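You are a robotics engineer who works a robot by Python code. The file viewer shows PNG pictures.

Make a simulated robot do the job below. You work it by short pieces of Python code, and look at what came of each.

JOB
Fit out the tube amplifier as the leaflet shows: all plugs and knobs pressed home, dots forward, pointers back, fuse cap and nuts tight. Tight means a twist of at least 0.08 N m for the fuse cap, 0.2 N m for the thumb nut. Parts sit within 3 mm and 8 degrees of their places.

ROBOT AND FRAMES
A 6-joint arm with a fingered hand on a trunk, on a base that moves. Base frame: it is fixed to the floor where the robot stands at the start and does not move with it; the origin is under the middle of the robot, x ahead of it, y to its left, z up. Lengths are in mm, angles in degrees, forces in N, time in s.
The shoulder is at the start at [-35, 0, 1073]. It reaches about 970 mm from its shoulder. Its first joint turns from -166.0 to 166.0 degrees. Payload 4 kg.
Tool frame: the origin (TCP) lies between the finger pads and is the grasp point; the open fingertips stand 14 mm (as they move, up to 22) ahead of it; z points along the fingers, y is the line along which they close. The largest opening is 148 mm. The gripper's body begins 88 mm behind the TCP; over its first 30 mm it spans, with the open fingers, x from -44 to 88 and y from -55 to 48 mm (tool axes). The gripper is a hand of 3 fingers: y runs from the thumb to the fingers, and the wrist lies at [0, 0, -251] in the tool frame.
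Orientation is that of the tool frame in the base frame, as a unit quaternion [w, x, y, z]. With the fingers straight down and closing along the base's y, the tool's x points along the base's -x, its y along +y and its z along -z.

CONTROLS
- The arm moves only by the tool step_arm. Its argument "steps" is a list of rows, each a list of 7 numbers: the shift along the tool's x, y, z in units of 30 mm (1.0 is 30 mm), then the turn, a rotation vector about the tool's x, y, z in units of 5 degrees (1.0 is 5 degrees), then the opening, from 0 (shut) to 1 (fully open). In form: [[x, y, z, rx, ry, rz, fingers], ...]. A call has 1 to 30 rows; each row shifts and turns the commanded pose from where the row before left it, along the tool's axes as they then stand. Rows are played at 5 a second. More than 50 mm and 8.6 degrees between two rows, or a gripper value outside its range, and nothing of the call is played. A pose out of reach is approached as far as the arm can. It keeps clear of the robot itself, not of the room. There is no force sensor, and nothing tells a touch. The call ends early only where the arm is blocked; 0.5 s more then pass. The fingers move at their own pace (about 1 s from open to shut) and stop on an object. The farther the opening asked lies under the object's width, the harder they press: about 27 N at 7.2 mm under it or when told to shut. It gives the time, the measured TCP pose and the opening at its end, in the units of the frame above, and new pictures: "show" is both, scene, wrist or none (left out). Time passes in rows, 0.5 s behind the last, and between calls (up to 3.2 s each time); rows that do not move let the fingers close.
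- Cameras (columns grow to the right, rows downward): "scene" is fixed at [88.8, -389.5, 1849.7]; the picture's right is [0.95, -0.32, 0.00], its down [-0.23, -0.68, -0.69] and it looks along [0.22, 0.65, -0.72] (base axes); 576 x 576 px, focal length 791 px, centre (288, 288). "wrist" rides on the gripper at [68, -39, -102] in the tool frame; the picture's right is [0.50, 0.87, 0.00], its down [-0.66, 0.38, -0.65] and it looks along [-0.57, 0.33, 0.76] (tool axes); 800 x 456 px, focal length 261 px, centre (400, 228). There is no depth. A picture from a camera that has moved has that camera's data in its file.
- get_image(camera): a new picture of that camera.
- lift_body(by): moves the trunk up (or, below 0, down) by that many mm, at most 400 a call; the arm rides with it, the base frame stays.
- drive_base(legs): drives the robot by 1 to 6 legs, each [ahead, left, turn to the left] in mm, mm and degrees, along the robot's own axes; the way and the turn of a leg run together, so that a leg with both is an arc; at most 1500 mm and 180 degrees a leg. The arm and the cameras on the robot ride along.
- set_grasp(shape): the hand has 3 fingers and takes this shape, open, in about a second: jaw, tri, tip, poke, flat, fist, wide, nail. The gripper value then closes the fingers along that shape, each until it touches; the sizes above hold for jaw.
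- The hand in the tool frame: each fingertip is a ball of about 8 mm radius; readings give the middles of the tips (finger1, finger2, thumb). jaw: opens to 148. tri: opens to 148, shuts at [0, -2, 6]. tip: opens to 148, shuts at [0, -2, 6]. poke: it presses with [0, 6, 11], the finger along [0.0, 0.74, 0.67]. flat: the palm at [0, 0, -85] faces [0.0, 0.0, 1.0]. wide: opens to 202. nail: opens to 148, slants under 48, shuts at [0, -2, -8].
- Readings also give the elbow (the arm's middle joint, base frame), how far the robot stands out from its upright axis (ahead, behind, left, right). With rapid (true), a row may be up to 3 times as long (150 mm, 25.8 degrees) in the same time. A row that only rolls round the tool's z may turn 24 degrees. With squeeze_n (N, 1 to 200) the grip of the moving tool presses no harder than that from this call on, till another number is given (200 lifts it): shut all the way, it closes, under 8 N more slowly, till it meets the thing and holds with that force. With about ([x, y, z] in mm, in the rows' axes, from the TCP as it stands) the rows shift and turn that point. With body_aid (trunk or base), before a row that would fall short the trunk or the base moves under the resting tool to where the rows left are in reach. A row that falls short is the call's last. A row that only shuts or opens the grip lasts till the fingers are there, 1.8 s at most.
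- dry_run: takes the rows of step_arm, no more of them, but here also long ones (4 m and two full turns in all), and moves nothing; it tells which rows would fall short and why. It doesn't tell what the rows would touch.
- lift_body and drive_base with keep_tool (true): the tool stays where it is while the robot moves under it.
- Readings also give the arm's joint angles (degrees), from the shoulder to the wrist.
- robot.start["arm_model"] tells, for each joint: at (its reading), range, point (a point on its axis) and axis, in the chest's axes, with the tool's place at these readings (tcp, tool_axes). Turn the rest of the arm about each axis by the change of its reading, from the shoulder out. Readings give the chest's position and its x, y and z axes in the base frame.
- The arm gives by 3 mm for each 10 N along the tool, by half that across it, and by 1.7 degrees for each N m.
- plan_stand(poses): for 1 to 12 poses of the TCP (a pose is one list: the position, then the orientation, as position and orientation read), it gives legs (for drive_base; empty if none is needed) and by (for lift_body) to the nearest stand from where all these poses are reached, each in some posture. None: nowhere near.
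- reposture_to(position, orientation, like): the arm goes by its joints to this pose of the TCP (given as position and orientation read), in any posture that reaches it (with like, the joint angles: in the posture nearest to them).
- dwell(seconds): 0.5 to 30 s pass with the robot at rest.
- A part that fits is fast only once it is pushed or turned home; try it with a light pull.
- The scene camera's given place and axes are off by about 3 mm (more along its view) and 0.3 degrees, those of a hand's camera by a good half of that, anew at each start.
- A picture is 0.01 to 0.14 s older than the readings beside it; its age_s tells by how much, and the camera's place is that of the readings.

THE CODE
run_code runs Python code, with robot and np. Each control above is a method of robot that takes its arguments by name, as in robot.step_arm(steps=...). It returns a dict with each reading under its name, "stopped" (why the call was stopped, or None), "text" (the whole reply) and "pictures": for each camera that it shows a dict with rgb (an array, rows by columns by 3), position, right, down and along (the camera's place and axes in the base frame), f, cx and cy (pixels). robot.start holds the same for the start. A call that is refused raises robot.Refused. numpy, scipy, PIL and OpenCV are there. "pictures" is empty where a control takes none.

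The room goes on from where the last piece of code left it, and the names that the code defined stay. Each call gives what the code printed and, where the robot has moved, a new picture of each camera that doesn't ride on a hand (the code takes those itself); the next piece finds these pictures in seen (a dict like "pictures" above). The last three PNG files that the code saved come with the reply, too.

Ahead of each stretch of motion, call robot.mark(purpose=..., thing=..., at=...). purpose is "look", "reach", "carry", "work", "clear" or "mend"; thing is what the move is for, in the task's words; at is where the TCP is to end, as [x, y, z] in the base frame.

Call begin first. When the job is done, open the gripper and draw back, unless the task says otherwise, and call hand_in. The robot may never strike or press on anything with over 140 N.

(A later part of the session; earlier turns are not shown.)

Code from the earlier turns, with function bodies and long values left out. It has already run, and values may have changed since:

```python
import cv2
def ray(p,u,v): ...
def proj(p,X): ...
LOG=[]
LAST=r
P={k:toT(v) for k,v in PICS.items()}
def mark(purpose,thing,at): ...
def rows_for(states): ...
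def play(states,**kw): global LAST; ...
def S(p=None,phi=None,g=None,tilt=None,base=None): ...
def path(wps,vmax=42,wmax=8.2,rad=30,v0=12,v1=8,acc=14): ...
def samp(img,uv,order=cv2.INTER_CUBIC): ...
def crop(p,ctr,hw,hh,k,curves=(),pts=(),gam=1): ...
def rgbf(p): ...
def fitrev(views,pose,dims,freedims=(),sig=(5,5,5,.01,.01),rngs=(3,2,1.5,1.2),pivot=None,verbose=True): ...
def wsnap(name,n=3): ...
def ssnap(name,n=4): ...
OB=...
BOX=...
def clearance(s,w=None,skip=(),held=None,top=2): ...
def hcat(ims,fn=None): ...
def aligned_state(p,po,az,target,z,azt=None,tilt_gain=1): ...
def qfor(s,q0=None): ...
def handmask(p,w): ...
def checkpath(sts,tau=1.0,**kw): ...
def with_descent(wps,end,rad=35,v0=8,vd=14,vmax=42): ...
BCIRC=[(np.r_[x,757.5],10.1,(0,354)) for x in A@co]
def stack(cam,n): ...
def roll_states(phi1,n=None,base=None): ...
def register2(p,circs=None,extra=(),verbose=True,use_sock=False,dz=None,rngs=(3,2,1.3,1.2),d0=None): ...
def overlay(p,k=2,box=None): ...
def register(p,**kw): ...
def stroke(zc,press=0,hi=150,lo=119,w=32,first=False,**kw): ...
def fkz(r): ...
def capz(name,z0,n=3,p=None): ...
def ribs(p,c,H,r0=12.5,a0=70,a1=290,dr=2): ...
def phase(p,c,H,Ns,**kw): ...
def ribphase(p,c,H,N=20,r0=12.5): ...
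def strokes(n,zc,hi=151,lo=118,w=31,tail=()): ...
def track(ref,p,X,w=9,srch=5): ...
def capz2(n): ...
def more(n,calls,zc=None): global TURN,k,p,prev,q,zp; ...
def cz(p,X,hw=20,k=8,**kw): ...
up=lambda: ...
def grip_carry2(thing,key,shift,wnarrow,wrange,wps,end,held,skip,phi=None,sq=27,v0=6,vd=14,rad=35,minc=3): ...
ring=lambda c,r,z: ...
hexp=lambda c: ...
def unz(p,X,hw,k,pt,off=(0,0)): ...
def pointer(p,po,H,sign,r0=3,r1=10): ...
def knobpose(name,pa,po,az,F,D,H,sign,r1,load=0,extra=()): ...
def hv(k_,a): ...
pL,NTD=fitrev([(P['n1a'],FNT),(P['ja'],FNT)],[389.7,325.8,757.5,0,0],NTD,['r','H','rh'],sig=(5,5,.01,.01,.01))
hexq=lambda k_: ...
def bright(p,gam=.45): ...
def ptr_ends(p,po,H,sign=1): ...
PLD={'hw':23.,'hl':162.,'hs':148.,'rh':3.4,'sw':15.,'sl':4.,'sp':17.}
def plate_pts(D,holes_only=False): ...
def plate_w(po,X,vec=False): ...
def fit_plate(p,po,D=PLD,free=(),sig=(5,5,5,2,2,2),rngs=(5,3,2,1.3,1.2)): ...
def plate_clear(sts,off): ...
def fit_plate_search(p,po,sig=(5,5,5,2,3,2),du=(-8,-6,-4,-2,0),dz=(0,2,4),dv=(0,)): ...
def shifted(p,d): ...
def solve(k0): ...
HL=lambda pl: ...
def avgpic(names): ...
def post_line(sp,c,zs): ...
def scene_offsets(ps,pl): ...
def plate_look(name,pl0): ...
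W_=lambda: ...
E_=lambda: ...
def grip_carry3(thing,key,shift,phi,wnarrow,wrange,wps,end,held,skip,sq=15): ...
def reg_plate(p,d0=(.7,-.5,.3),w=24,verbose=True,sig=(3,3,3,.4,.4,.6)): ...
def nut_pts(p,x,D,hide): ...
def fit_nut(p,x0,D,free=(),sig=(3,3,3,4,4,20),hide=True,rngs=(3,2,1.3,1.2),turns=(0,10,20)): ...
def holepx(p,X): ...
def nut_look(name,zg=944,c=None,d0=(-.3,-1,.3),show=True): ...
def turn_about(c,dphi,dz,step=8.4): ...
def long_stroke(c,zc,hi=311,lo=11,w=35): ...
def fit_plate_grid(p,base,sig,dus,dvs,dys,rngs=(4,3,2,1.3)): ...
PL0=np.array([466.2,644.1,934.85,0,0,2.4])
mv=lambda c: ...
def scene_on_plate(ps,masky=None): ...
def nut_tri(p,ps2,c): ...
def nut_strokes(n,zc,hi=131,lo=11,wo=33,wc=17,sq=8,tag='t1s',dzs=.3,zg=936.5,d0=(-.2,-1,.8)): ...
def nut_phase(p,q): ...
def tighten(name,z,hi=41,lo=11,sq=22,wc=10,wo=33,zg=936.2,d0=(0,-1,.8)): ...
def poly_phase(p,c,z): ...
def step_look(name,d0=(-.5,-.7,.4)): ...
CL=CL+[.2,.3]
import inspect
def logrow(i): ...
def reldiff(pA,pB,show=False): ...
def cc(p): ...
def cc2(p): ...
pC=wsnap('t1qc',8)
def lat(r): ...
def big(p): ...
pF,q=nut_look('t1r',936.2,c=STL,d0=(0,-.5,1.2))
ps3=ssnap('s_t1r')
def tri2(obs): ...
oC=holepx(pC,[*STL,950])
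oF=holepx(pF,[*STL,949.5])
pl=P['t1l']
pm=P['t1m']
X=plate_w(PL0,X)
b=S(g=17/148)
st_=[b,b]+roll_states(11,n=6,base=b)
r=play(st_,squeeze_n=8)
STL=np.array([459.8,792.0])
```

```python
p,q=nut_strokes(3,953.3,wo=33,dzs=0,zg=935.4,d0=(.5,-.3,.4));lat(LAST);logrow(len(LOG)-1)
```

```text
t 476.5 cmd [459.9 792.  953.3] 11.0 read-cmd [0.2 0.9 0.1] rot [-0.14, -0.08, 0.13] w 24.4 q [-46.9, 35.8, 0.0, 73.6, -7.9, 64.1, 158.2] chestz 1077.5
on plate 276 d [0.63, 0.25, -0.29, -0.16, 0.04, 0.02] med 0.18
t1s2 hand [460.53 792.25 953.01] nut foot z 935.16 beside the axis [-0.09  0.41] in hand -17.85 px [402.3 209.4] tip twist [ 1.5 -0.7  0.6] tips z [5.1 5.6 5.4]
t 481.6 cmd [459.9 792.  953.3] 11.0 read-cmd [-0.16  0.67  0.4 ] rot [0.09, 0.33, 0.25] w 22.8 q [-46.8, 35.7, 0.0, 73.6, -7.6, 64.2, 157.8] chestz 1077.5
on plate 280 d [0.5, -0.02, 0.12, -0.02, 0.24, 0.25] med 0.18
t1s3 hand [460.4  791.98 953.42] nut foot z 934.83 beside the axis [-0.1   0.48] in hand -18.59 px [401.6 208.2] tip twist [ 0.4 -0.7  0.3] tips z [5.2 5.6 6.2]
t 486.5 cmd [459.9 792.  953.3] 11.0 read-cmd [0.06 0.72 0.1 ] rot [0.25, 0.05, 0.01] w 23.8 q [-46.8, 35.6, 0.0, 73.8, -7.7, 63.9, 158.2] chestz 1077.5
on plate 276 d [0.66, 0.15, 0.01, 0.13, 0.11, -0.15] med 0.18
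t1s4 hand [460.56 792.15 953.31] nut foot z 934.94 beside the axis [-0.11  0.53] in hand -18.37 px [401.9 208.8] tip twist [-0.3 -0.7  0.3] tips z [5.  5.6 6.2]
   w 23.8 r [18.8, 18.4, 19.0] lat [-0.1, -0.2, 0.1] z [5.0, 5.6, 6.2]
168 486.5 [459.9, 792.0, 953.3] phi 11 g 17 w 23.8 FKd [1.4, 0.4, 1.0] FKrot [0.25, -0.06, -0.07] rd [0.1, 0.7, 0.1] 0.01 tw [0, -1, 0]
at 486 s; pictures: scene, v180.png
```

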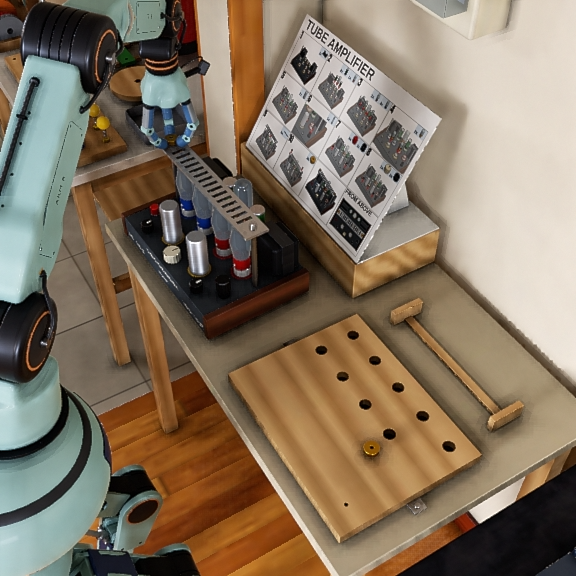

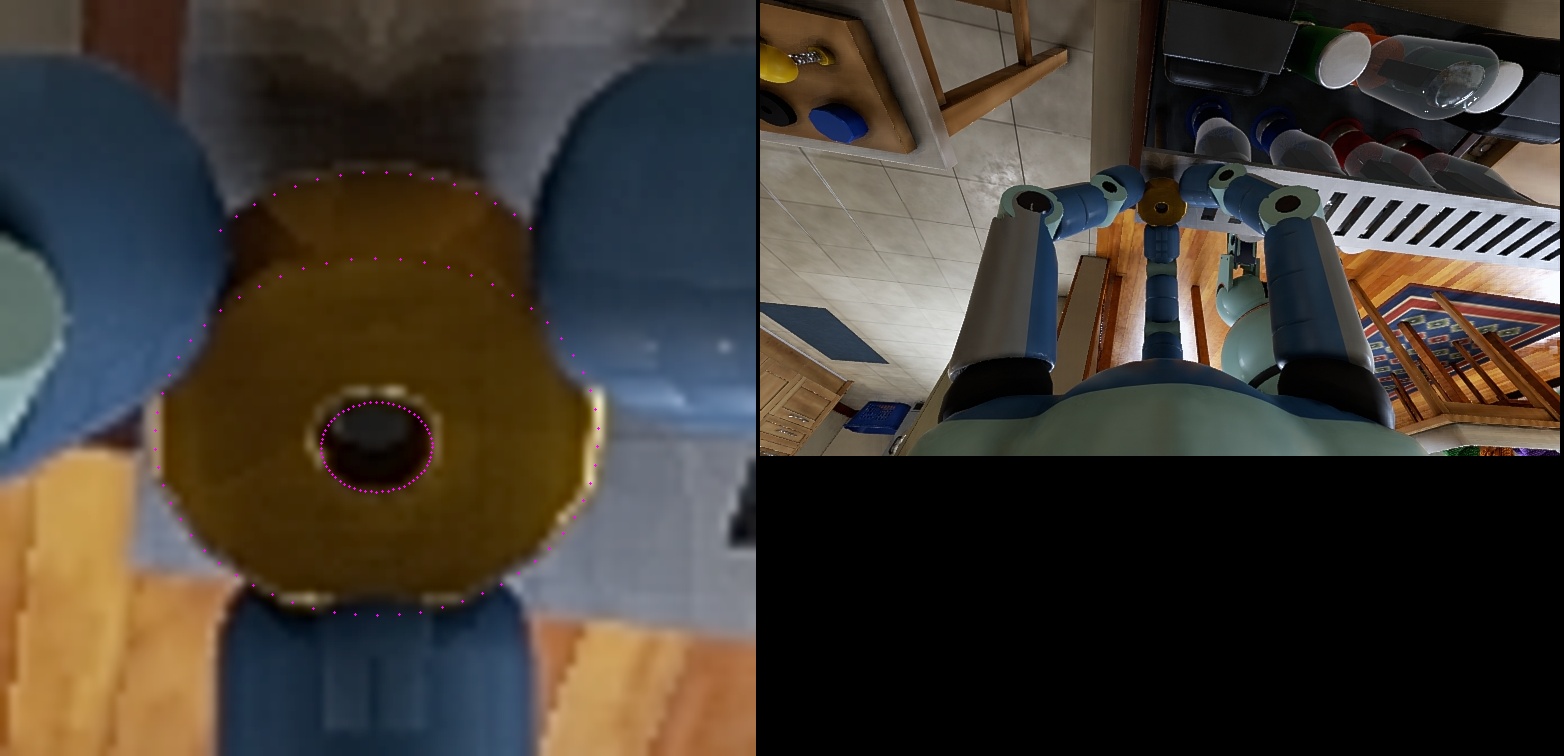

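```python
def nut_fit(p,c,zg):
    q,_=fitrev([(p,[('c','r','H',100,260),('c','r','hb',-35,35),('c','r','H',-35,35)])],[*c,zg,0,0],dict(NTD,r=12.65),sig=(1,1,.01,.01,.01),rngs=(2.5,1.5,1.2),verbose=False)
    px=proj(p,q[:3]+[0,0,14]);o,d=ray(p,*px);t_=((c-o[:2])@d[:2])/(d[:2]@d[:2]);X=o+t_*d;return np.r_[X[:2],X[2]-14]
for k in ['t1t','t1s2','t1s3','t1s4']: print(k,nut_fit(P[k],STL,935))
p,q=nut_strokes(3,953.3,wo=33,dzs=0,zg=934.5,d0=(.5,0,.2));lat(LAST);logrow(len(LOG)-1)
for k in [k for k in P if k.startswith('t1s')][4:]: print(k,nut_fit(P[k],STL,934.5))
```

```text
t1t [459.65 792.78 934.91]
t1s2 [459.68 792.58 934.66]
t1s3 [459.75 792.25 934.71]
t1s4 [459.7  792.5  934.27]
t 491.6 cmd [459.9 792.  953.3] 11.0 read-cmd [-0.16  0.67  0.1 ] rot [0.31, 0.27, -0.1] w 23.5 q [-46.7, 35.7, 0.0, 73.8, -7.4, 64.0, 158.1] chestz 1077.5
on plate 271 d [0.53, 0.14, 0.07, 0.25, 0.2, -0.19] med 0.17
t1s5 hand [460.43 792.14 953.37] nut foot z 935.19 beside the axis [-0.13  0.64] in hand -18.19 px [401.7 208.8] tip twist [-0.3 -3.9  0.3] tips z [5.  5.2 6.2]
t 496.7 cmd [459.9 792.  953.3] 11.0 read-cmd [ 0.45 -1.21  1.1 ] rot [0.06, 0.22, 0.25] w 22.7 q [-46.8, 35.9, 0.0, 73.3, -7.6, 64.5, 157.9] chestz 1077.5
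on plate 275 d [0.64, 0.43, 0.38, -0.03, 0.24, 0.15] med 0.18
t1s6 hand [460.54 792.43 953.68] nut foot z 934.91 beside the axis [-0.11  0.5 ] in hand -18.76 px [402.4 208.4] tip twist [-0.9  0.8  0. ] tips z [4.4 5.6 5.7]
t 501.6 cmd [459.9 792.  953.3] 11.0 read-cmd [ 0.6  -1.44  1.2 ] rot [0.22, -0.06, 0.01] w 23.6 q [-46.9, 35.7, 0.0, 73.7, -7.7, 64.0, 158.1] chestz 1077.5
on plate 276 d [0.8, 0.28, 0.55, 0.1, 0.08, 0.01] med 0.18
t1s7 hand [460.7  792.28 953.85] nut foot z 935.07 beside the axis [-0.11  0.54] in hand -18.78 px [402.  208.6] tip twist [ 1.5 -3.7  0. ] tips z [5.1 5.4 5.6]
   w 23.6 r [18.8, 19.1, 18.7] lat [0.5, -1.2, -0.0] z [5.1, 5.4, 5.6]
171 501.6 [459.9, 792.0, 953.3] phi 11 g 17 w 23.6 FKd [0.8, 0.9, 0.7] FKrot [0.21, 0.01, 0.12] rd [0.6, -1.4, 1.2] 0.01 tw [1, -4, 0]
t1s5 [459.65 792.79 934.1 ]
t1s6 [459.63 792.79 934.03]
t1s7 [459.66 792.67 933.8 ]
at 502 s; pictures: scene, v181.png
```

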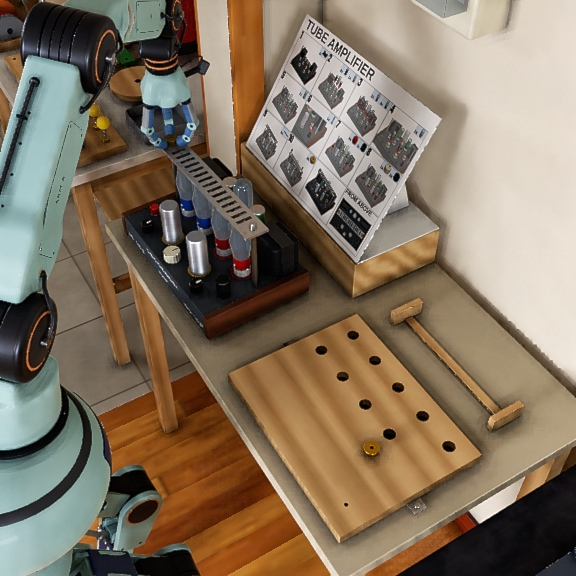

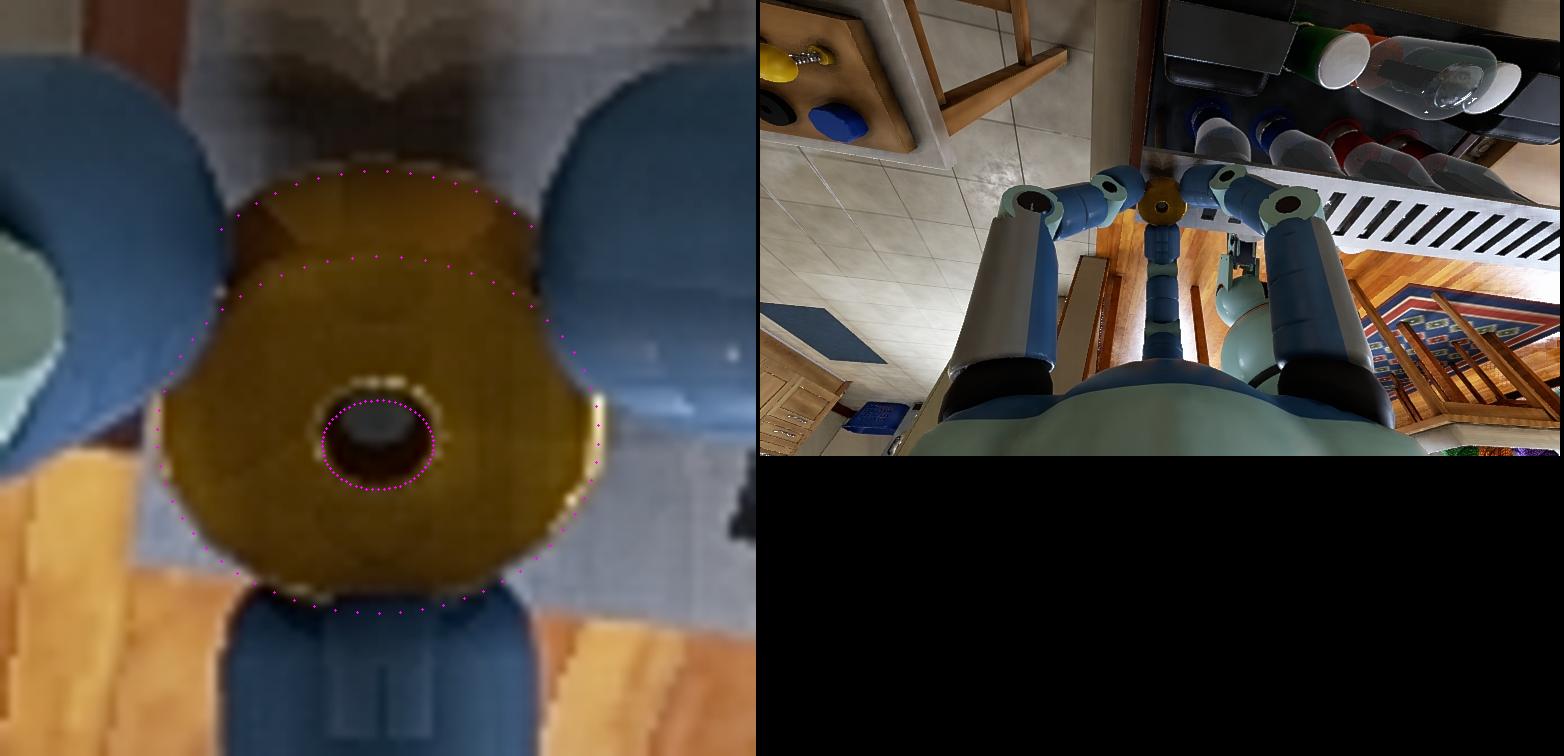

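```python
ks=['t1t']+[f't1s{i}' for i in range(2,8)]
def holeview(p,c=None,z=948.6,hw=9,k=12):
    c=STL if c is None else c
    qf=nut_fit(p,c,z-14);return cz(p,qf+[0,0,14],hw,k,gam=.55)
hcat([holeview(P[k]) for k in ks])
for k in ks:
    p=P[k];qf=nut_fit(p,STL,934.5);x=proj(p,qf+[0,0,14]);g=rgbf(p)
    ys=np.arange(-7,7.1,1);pr_=samp(g,np.stack([x[0]+0*ys,x[1]+ys],-1)[None])[0]
    print(k,np.round(x,1),pr_[:,2].round().astype(int).tolist())
```

```text
t1t [400.9 208.2] [-9, 46, 60, 11, -4, 19, 18, 19, 24, 17, 20, 4, -5, 33, 54]
t1s2 [401.9 208.7] [-6, 19, 86, -12, 6, 34, 35, 31, 1, 4, 3, -1, 0, 16, 40]
t1s3 [401.7 207.9] [10, 64, 54, 0, 37, 50, 53, 37, 12, 17, 10, -3, 6, 26, 37]
t1s4 [401.3 207.7] [13, 20, 74, 9, 57, 63, 63, 64, 42, 1, 14, -3, 7, 45, 54]
t1s5 [401.4 207.5] [-2, 116, 49, 64, 81, 82, 82, 83, 57, 0, 0, 0, 0, 44, 36]
t1s6 [401.8 207.3] [14, 143, 58, 56, 79, 83, 82, 90, 49, 4, -1, 0, -3, 43, 45]
t1s7 [401.7 207.1] [-5, 92, 83, 51, 78, 83, 82, 89, 71, 17, -5, -1, -7, 38, 54]
at 502 s; pictures: v182.png
```

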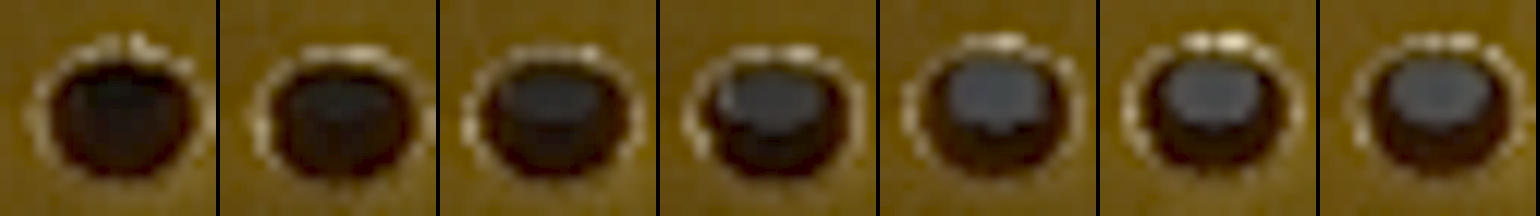

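```python
b=S(g=0);r=play([b]+roll_states(2,n=2,base=b),squeeze_n=200);lat(r);logrow(len(LOG)-1)
pH=wsnap('t1u',6);reg_plate(pH,d0=(.5,0,.2),sig=(3,3,3,.3,.3,1.));print(nut_fit(pH,STL,934))
hcat([cz(P['t1s7'],[*STL,944],42,9,gam=.7),cz(pH,[*STL,944],42,9,gam=.7)])
```

```text
t 502.5 cmd [459.9 792.  953.3] 2.0 read-cmd [ 0.55 -1.23  0.6 ] rot [0.22, -0.08, 0.62] w 23.3 q [-46.9, 35.7, 0.0, 73.7, -7.8, 64.0, 166.6] chestz 1077.5
   w 23.3 r [17.5, 17.6, 17.5] lat [0.5, -0.9, -0.0] z [4.6, 3.4, 4.6]
172 502.5 [459.9, 792.0, 953.3] phi 2 g 0 w 23.3 FKd [0.9, 0.9, 0.7] FKrot [0.14, -0.06, 0.67] rd [0.5, -1.2, 0.6] 0.62 tw [2, -3, 0]
on plate 247 d [0.66, 0.45, -0.05, 0.07, 0.08, 0.76] med 0.18
[459.74 792.94 933.75]
at 503 s; pictures: scene, v183.png
```

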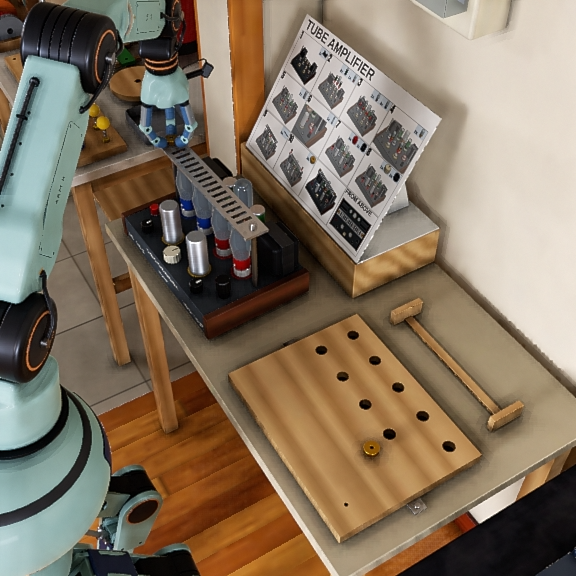

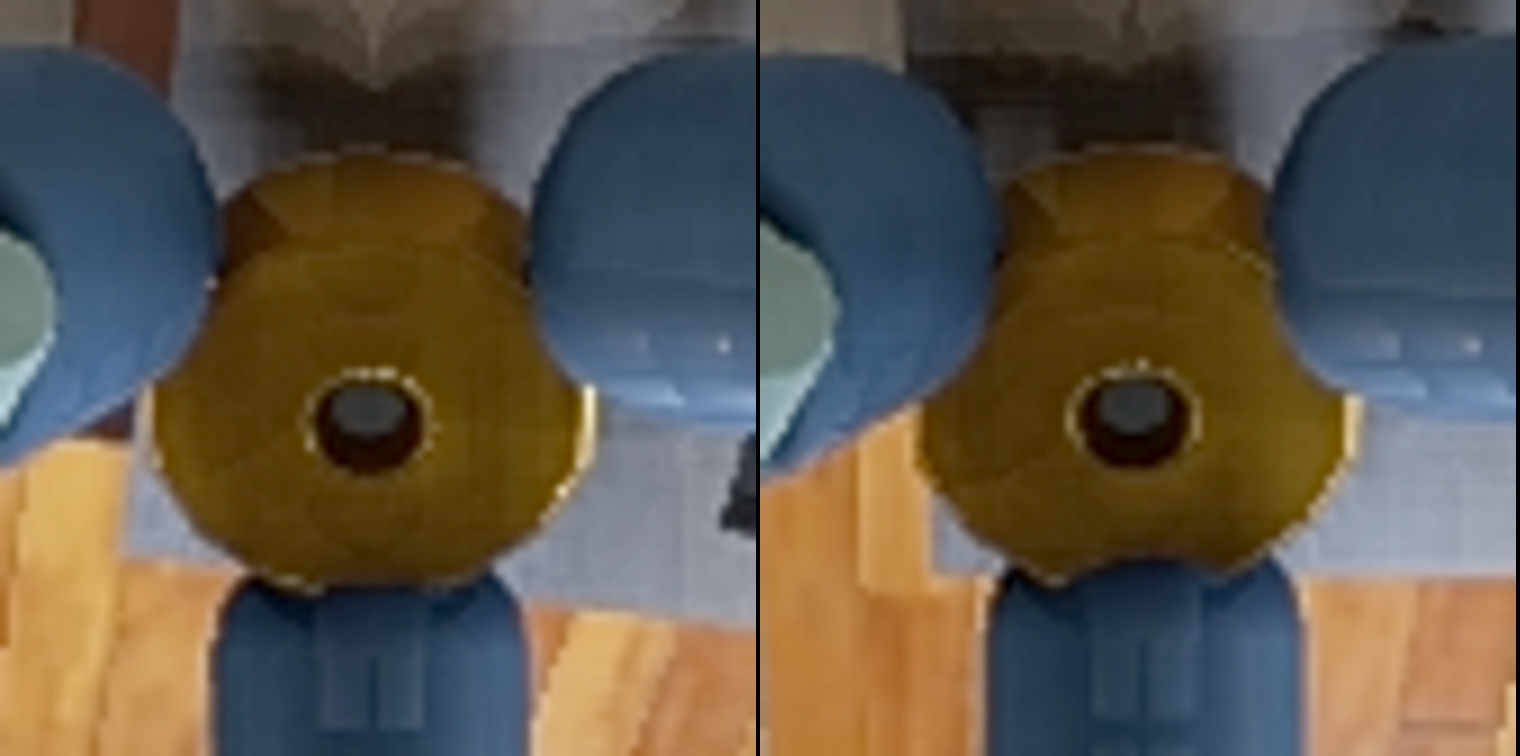

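```python
r=play([S(g=36/148)]);lat(r);logrow(len(LOG)-1)
pI=wsnap('t1v',6);reg_plate(pI,d0=(.5,0,.2),w=36,sig=(3,3,3,.3,.3,1.));print(nut_fit(pI,STL,934))
d=reldiff(pH,pI)
hcat([cz(pH,[*STL,944],42,9,gam=.7),cz(pI,[*STL,944],42,9,gam=.7)])
```

```text
t 503.5 cmd [459.9 792.  953.3] 2.0 read-cmd [ 0.88 -1.1   1.6 ] rot [0.22, -0.08, 0.38] w 37.0 q [-46.8, 35.7, 0.0, 73.6, -7.8, 64.1, 166.8] chestz 1077.5
   w 37.0 r [25.3, 25.1, 25.5] lat [0.5, -0.2, -0.7] z [4.5, 6.3, 5.8]
173 503.5 [459.9, 792.0, 953.3] phi 2 g 36 w 37.0 FKd [2.1, -0.1, 1.2] FKrot [0.13, -0.06, 0.35] rd [0.9, -1.1, 1.6] 0.38 tw [1, 0, -2]
on plate 243 d [1.86, 0.06, 1.29, 0.12, 0.16, 0.27] med 0.08
[459.78 792.36 934.52]
points 379 on plate 53 shift [-0.99  0.58 -1.02] turn [-0.    0.02  0.48] +- [0. 0. 0.] med 1.38
force [-6.6  3.9 -3.4] twist about TCP 0.281
at 504 s; pictures: scene, v184.png
```

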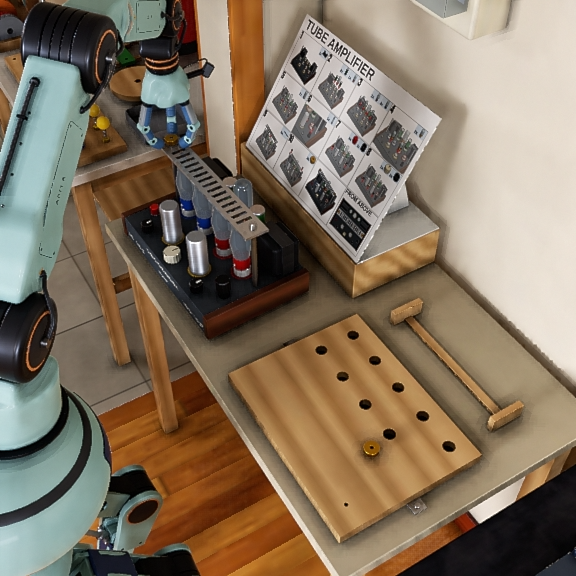

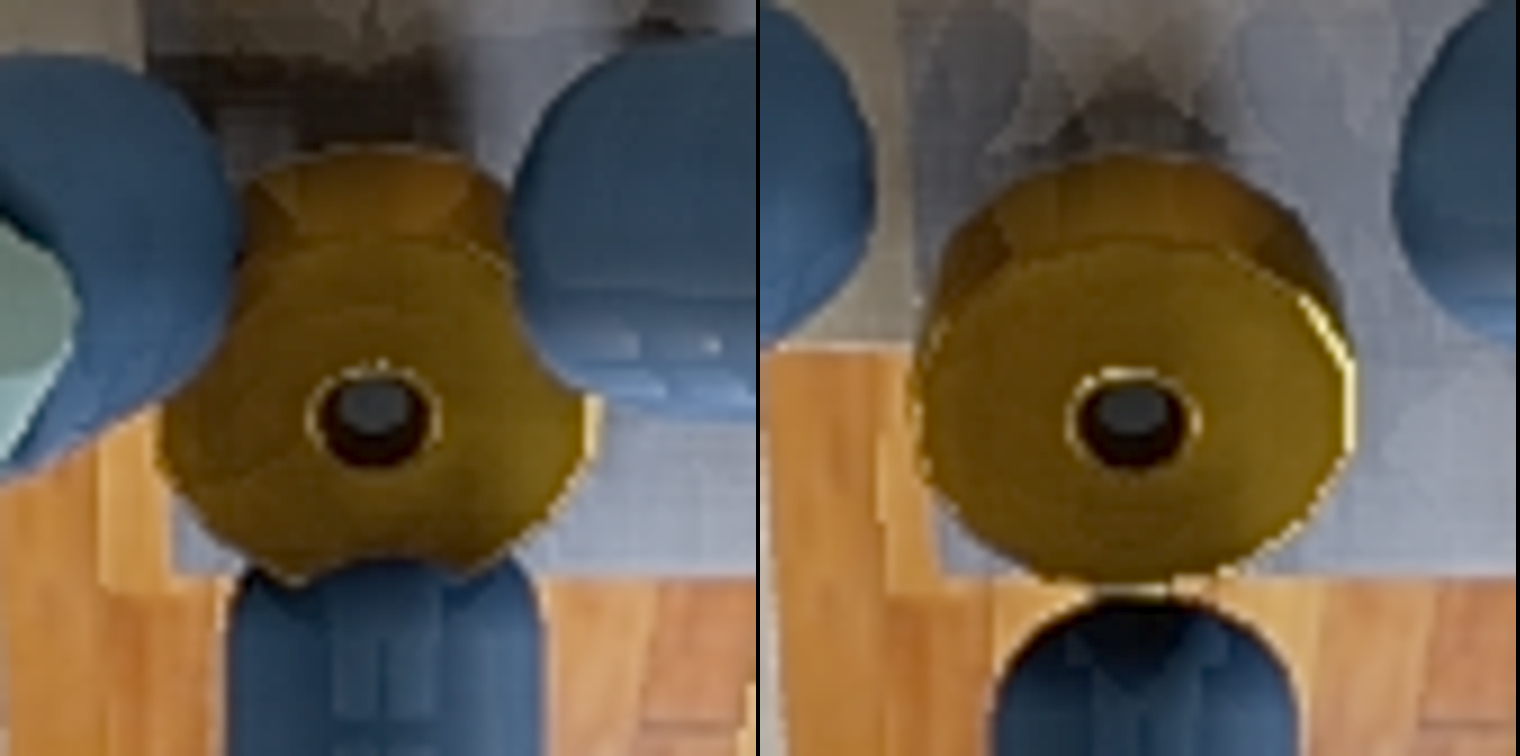

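```python
st_=roll_states(34,n=2);b=S(g=0,base=st_[-1]);st_+=[b,b]+roll_states(14,n=3,base=b)
r=play(st_,squeeze_n=200);lat(r);logrow(len(LOG)-1)
pH=wsnap('t1w',6);reg_plate(pH,d0=(.5,0,.2),sig=(3,3,3,.3,.3,1.));print(nut_fit(pH,STL,934))
def rect(p,c,z,R=17,k=20,gam=.7):
    a=np.arange(-R,R,1/k);u,v=np.meshgrid(-a,-a,indexing='ij');X=np.stack([c[0]+u,c[1]+v,0*u+z],-1);x=proj(p,X.reshape(-1,3)).reshape(*u.shape,2)-.5
    im=cv2.remap(p['rgb'],x[...,0].astype(np.float32),x[...,1].astype(np.float32),cv2.INTER_CUBIC);im=(255*(im/255.)**gam).astype(np.uint8)
    for t in np.radians(np.arange(0,360,30)):
        e=lambda r:(int((R-r*np.sin(t))*k),int((R-r*np.cos(t))*k));cv2.line(im,e(13.8),e(15.5),(0,255,255),1)
    return im
def rn(p,c=None,zg=934.3):
    c=STL if c is None else c;f=nut_fit(p,c,zg);return rect(p,f[:2],f[2]+14)
hcat([rn(pI),rn(pH)])
```

```text
t 506.2 cmd [459.9 792.  953.3] 14.0 read-cmd [-0.81 -0.42 -0.2 ] rot [0.14, 0.08, 0.46] w 22.4 q [-46.8, 35.7, 0.0, 73.8, -7.6, 64.0, 154.7] chestz 1077.5
   w 22.4 r [18.0, 16.1, 17.5] lat [-3.2, -4.7, 0.5] z [4.3, 5.0, 5.1]
174 506.2 [459.9, 792.0, 953.3] phi 14 g 0 w 22.4 FKd [0.4, 0.3, 0.1] FKrot [0.17, 0.13, 0.4] rd [-0.8, -0.4, -0.2] 0.46 tw [-10, -16, 2]
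on plate 284 d [0.13, 0.16, -0.32, 0.1, 0.17, 0.44] med 0.18
[459.7  792.38 933.35]
at 506 s; pictures: scene, v185.png
```

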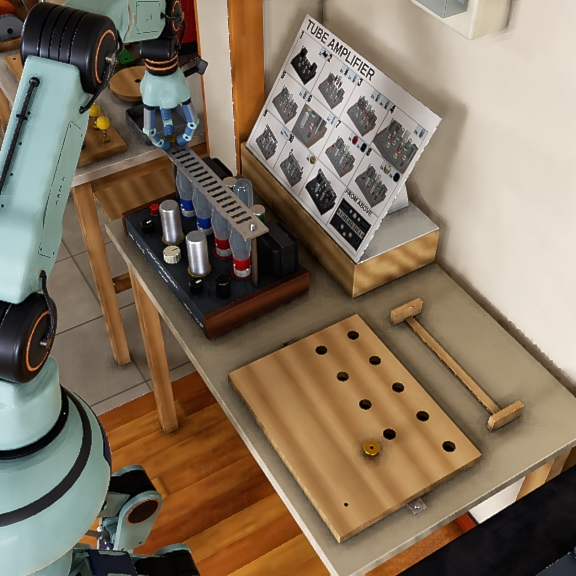

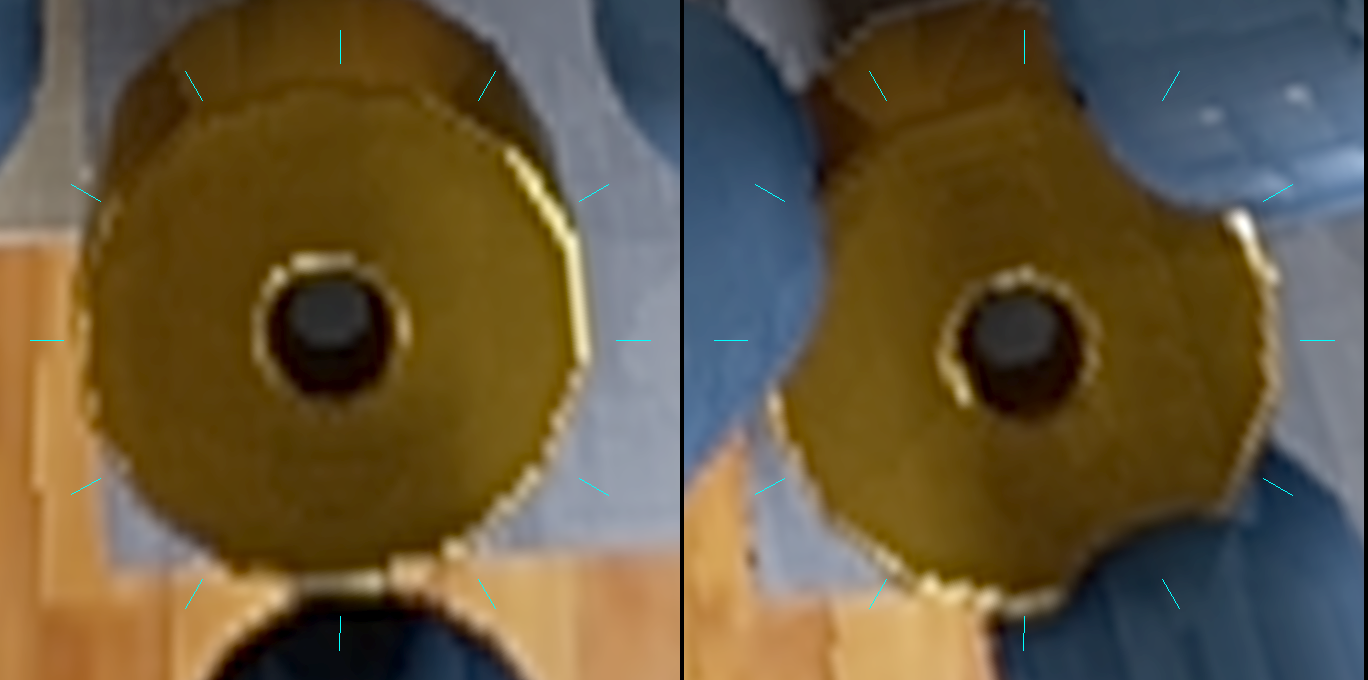

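```python
mark('clear','left thumb nut',[459.9,792,975])
r=play([S(g=38/148)]);lat(r);logrow(len(LOG)-1)
pI2=wsnap('t1x',6);reg_plate(pI2,d0=(.5,0,.2),w=38,sig=(3,3,3,.3,.3,1.));print(nut_fit(pI2,STL,934))
d=reldiff(pH,pI2)
hcat([rn(pI),rn(pI2)])
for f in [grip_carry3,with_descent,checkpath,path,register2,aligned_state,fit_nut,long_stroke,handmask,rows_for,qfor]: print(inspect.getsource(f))
print(OB.keys() if hasattr(OB,'keys') else OB,BOX)
```

```text
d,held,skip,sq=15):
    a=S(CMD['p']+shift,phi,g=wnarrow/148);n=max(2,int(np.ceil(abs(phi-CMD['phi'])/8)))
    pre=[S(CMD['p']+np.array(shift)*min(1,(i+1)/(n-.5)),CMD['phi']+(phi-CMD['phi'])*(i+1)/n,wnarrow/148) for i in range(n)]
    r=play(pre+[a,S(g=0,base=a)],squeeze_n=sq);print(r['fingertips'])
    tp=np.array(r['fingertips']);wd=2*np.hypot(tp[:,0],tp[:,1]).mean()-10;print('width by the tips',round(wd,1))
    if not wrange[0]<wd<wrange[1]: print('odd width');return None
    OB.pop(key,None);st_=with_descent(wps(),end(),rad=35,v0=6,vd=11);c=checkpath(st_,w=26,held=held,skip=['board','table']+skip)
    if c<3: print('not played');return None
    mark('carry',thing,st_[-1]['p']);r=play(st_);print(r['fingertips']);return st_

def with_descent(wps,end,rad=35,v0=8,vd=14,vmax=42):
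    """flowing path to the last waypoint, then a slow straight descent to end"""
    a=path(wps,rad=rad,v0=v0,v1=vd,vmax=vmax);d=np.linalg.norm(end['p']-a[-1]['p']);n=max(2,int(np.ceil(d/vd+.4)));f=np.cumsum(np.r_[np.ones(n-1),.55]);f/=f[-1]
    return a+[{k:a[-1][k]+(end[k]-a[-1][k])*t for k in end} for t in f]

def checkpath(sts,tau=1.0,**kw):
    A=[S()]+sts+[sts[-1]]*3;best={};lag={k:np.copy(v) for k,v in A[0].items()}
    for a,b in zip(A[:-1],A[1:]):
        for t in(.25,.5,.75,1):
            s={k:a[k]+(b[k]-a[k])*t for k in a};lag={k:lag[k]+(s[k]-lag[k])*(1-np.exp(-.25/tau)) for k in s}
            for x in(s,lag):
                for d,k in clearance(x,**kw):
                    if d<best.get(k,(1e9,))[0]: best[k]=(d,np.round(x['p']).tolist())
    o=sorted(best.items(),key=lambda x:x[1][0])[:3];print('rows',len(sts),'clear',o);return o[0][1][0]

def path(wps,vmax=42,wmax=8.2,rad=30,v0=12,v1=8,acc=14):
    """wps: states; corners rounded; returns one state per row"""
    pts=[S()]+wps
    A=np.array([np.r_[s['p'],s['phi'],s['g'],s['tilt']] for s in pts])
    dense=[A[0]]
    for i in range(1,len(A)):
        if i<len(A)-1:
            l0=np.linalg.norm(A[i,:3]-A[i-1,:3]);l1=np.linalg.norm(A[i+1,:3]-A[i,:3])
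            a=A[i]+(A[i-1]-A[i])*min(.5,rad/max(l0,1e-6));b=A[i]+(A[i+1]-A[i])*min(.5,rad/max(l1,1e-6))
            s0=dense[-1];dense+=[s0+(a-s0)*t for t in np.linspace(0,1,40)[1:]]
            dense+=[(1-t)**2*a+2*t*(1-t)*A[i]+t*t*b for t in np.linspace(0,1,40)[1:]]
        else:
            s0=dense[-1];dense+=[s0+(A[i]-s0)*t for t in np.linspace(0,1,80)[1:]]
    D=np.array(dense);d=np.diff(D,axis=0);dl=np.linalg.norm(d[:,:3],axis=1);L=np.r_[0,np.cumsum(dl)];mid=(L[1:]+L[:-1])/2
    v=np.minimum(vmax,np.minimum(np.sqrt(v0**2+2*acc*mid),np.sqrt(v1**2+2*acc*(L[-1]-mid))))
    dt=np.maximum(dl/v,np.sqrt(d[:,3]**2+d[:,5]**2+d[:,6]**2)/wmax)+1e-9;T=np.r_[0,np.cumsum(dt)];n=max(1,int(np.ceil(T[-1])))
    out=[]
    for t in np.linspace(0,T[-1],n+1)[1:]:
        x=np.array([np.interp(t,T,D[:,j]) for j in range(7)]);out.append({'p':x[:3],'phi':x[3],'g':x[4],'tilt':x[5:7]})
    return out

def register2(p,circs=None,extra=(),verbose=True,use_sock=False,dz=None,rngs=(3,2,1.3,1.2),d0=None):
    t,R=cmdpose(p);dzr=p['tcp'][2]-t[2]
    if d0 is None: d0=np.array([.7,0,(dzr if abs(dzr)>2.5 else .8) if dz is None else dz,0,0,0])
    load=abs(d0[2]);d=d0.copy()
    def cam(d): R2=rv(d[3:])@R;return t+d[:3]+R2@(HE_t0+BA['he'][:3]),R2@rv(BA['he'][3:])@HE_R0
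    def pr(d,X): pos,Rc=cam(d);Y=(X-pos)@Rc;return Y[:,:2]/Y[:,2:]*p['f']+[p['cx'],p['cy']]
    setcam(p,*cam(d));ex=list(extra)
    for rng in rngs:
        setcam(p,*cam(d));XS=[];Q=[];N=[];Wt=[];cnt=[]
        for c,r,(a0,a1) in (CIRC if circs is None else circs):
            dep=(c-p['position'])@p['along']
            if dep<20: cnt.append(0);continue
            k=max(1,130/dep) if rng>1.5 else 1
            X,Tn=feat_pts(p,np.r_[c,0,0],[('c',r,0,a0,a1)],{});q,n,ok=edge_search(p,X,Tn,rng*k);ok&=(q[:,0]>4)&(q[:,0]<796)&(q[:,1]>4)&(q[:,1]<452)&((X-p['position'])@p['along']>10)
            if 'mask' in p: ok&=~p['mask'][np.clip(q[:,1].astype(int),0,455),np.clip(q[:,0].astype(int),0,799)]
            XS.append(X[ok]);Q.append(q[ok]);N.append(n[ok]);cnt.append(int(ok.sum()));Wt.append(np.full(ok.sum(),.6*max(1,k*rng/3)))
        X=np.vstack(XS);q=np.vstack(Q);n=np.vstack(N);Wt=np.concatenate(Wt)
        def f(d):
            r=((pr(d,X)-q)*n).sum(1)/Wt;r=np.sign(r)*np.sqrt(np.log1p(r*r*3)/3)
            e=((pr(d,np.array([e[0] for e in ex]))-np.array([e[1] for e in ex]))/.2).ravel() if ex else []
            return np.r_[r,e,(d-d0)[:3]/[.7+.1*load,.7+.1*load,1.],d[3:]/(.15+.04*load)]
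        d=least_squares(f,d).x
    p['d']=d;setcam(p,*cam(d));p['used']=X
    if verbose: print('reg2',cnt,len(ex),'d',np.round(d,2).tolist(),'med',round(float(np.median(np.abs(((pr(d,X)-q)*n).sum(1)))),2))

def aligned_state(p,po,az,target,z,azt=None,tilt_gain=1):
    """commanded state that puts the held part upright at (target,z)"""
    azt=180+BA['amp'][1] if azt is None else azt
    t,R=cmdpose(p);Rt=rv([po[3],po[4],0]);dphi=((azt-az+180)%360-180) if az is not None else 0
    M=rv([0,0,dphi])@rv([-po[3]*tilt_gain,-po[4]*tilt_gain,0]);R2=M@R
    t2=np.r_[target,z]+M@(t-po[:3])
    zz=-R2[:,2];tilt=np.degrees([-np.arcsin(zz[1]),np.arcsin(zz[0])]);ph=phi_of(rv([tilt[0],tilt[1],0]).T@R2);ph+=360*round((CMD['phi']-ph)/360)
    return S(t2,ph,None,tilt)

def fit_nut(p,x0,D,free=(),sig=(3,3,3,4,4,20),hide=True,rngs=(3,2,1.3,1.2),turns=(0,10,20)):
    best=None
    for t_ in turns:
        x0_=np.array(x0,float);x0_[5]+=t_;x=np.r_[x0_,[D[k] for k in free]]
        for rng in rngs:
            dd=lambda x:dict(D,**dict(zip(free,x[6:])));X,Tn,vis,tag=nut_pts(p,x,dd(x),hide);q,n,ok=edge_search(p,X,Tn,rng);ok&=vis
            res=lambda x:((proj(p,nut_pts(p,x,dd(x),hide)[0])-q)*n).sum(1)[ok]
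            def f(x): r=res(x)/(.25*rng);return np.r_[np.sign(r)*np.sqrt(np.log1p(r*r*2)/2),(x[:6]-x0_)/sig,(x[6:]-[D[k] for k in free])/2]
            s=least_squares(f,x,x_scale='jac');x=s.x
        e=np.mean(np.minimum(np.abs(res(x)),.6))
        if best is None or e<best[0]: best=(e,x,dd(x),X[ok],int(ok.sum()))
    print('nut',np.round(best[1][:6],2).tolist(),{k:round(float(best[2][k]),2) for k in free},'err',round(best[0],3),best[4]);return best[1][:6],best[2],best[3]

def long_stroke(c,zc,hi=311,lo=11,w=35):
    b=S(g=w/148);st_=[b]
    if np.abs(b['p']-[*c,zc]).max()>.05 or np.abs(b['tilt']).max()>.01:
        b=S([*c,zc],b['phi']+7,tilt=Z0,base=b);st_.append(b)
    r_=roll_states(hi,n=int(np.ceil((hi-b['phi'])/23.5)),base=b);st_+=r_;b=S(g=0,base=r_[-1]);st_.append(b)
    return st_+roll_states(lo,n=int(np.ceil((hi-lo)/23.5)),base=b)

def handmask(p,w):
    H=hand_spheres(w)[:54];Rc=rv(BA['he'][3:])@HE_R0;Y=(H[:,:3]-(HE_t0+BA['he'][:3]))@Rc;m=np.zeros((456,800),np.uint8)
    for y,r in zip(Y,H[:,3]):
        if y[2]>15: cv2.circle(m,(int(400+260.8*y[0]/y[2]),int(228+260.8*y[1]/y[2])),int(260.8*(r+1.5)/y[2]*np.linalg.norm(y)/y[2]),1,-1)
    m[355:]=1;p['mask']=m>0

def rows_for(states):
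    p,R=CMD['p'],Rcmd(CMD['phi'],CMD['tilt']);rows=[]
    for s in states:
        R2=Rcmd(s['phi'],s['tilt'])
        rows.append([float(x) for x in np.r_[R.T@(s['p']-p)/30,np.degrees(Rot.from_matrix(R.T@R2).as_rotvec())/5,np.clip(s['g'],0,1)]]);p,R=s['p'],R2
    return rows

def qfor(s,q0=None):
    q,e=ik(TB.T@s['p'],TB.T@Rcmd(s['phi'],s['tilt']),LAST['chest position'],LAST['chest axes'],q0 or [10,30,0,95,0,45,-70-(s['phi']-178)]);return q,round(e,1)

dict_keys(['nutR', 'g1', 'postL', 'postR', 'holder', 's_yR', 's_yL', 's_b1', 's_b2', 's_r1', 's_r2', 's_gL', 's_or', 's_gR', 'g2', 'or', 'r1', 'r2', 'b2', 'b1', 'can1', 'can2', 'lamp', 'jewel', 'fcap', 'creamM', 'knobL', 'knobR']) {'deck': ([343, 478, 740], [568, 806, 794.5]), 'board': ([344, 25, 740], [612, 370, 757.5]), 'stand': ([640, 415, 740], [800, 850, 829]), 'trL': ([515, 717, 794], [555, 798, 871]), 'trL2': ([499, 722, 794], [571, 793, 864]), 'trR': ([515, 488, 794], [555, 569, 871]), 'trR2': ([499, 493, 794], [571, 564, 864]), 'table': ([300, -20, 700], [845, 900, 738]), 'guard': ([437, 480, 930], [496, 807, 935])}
at 507 s; pictures: scene, v186.png
```

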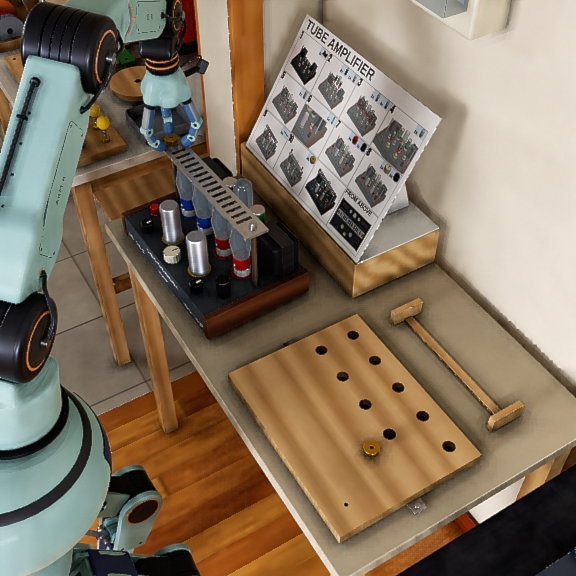

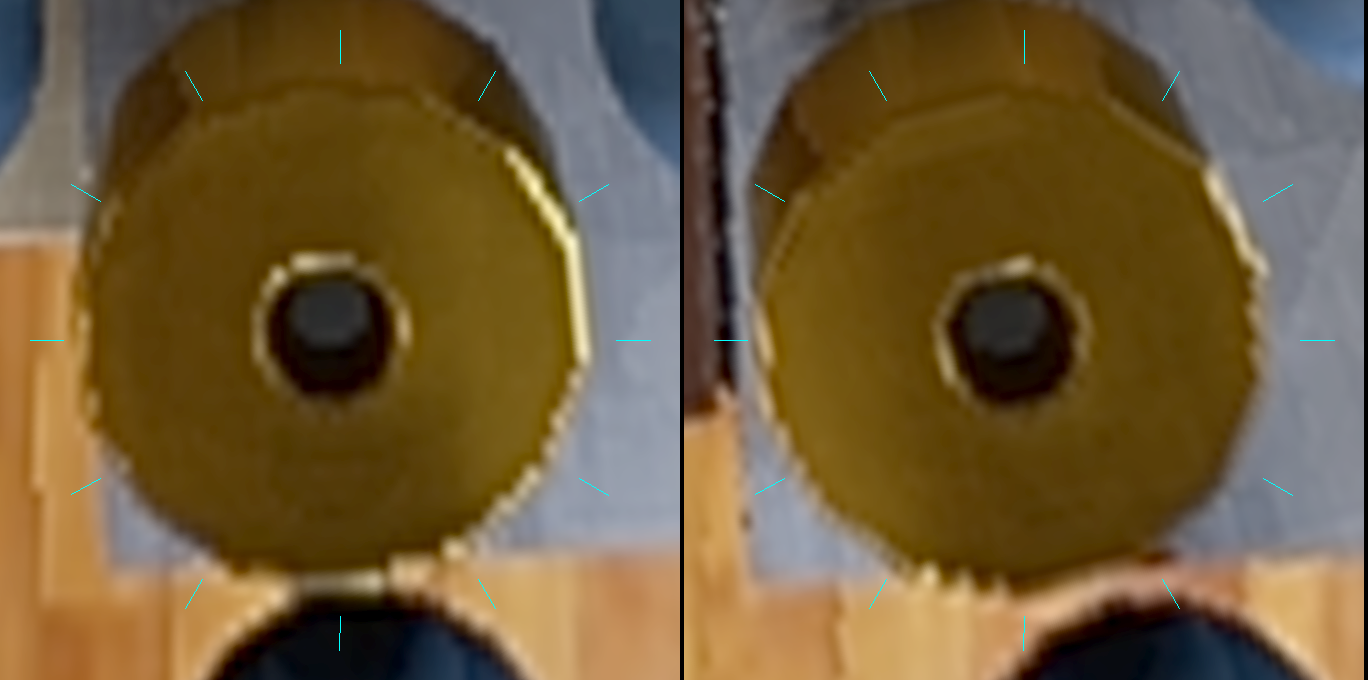

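```python
print(d,pH['d'],pI2['d']);logrow(len(LOG)-2);logrow(len(LOG)-1)
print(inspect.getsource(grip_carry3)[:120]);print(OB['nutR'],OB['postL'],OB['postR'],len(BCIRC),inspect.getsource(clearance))
```

```text
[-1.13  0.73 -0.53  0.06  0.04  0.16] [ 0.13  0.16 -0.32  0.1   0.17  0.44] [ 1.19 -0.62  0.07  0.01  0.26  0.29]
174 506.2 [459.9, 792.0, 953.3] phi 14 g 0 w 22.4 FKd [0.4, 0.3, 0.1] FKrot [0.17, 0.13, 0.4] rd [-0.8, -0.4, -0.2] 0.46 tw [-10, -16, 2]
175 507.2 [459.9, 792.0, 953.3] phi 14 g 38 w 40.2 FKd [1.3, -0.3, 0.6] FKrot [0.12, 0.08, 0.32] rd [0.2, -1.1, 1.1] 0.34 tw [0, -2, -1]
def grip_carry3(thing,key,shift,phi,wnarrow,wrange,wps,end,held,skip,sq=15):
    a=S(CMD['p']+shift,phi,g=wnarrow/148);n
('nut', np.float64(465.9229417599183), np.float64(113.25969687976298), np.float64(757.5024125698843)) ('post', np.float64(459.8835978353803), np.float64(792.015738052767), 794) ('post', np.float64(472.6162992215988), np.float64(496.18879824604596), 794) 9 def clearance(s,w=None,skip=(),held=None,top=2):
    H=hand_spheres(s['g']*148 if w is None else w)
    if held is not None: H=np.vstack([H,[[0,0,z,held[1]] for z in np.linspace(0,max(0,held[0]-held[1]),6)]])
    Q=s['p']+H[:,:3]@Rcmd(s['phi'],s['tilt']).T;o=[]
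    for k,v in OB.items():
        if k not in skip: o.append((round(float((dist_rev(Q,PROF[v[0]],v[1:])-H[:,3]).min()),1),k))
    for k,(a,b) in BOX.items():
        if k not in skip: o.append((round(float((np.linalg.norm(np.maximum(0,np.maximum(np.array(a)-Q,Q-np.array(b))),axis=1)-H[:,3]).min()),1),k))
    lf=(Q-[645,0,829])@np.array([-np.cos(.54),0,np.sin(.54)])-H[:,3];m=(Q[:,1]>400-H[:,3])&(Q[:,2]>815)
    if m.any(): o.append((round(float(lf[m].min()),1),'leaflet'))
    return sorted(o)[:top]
at 507 s; pictures: none, as the robot has not moved
```

```python
print(P['t1u']['read']['time'],P['t1v']['read']['time'],P['t1w']['read']['time'])
mark('work','left thumb nut',[459.9,792,953.3])
st_=roll_states(30,n=1);b=S(g=0,base=st_[-1]);st_+=[b,b]+roll_states(20,n=3,base=b)
r=play(st_,squeeze_n=200);lat(r);logrow(len(LOG)-1)
pH=wsnap('t1y',6);reg_plate(pH,d0=(.5,0,.2),sig=(3,3,3,.3,.3,1.))
hcat([rn(pI2),rn(pH)])
```

```text
502.5 503.5 506.2
t 510.4 cmd [459.9 792.  953.3] 20.0 read-cmd [ 0.63 -2.27 -0.6 ] rot [0.04, 0.22, 0.3] w 24.0 q [-46.8, 35.8, 0.0, 73.6, -7.7, 64.2, 148.8] chestz 1077.5
   w 24.0 r [17.3, 17.4, 18.1] lat [-0.3, -2.3, 0.1] z [5.3, 4.9, 4.8]
176 510.4 [459.9, 792.0, 953.3] phi 20 g 0 w 24.0 FKd [1.4, 0.0, -0.1] FKrot [0.03, 0.16, 0.32] rd [0.6, -2.3, -0.6] 0.3 tw [-1, -8, 0]
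on plate 281 d [0.9, 0.08, -0.52, -0.09, 0.27, 0.32] med 0.17
at 510 s; pictures: scene, v187.png
```

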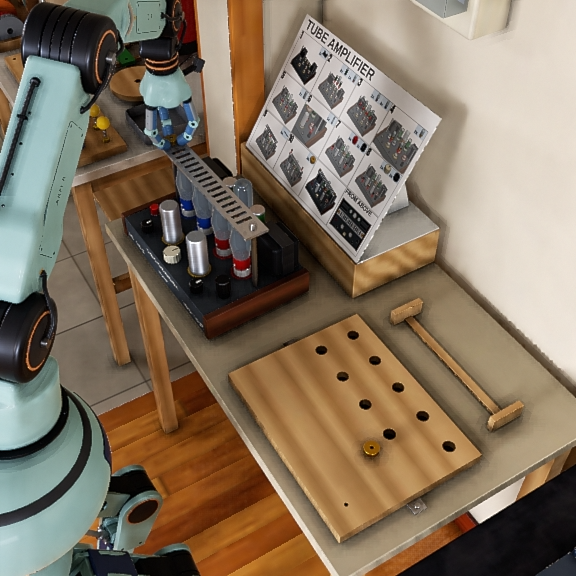

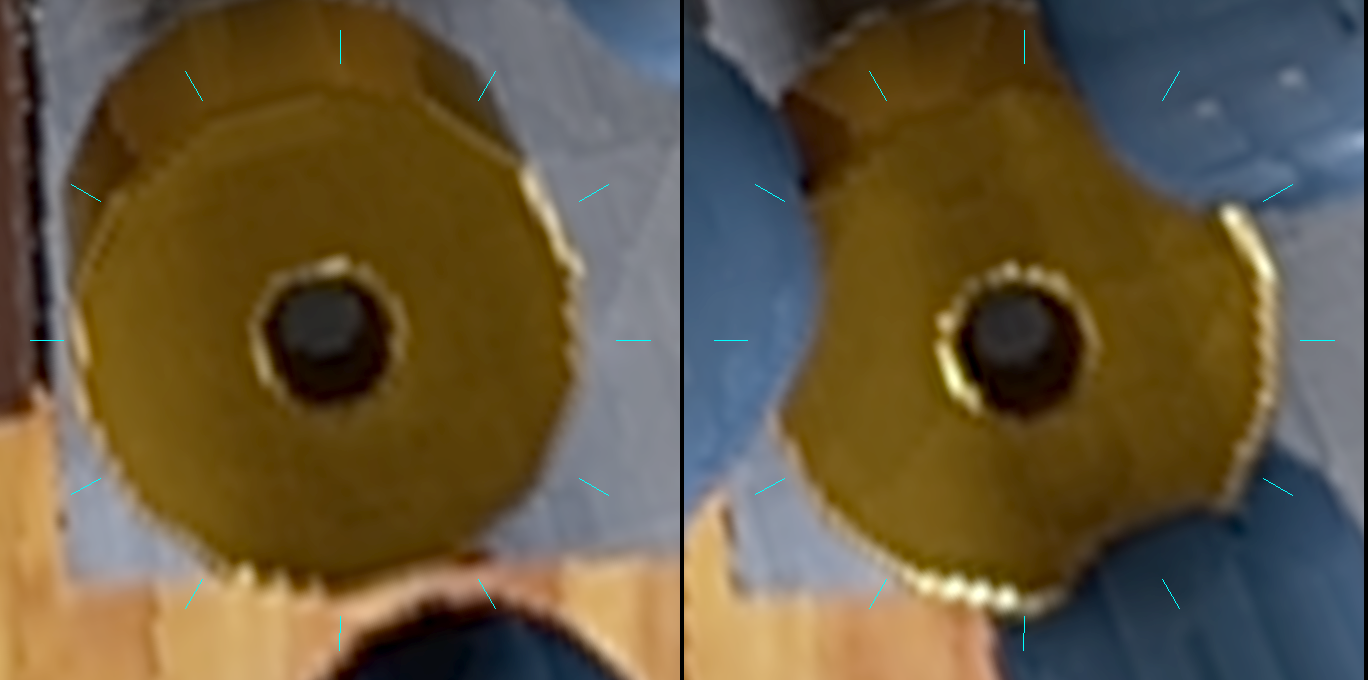

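```python
pH2=wsnap('t1y2',6);print(pH['read']['time'],pH2['read']['time'])
r=play([S(g=36/148)]);lat(r);logrow(len(LOG)-1)
pI3=wsnap('t1z',6);reg_plate(pI3,d0=(.5,0,.2),w=36,sig=(3,3,3,.3,.3,1.))
d=reldiff(pH,pI3);d=reldiff(pH2,pI3)
hcat([rn(pI),rn(pI2),rn(pI3)])
```

```text
510.4 510.4
t 512.3 cmd [459.9 792.  953.3] 20.0 read-cmd [ 0.5  -1.93  1.4 ] rot [0.04, 0.22, 0.19] w 36.0 q [-46.8, 35.8, 0.0, 73.5, -7.7, 64.3, 149.0] chestz 1077.5
   w 36.0 r [25.7, 24.6, 24.3] lat [0.1, -0.4, 0.1] z [6.6, 6.1, 6.2]
177 512.3 [459.9, 792.0, 953.3] phi 20 g 36 w 36.0 FKd [1.4, -0.1, 0.7] FKrot [0.04, 0.14, 0.11] rd [0.5, -1.9, 1.4] 0.19 tw [0, -1, 0]
on plate 287 d [0.83, 0.05, 0.02, -0.09, 0.3, 0.08] med 0.18
points 377 on plate 66 shift [ 0.02  0.1  -0.72] turn [-0.03  0.01  0.26] +- [0. 0. 0.] med 1.46
force [ 0.2  0.7 -2.4] twist about TCP 0.15
points 390 on plate 68 shift [ 0.04  0.09 -0.7 ] turn [-0.03  0.01  0.25] +- [0. 0. 0.] med 1.44
force [ 0.3  0.6 -2.3] twist about TCP 0.148
at 512 s; pictures: scene
```

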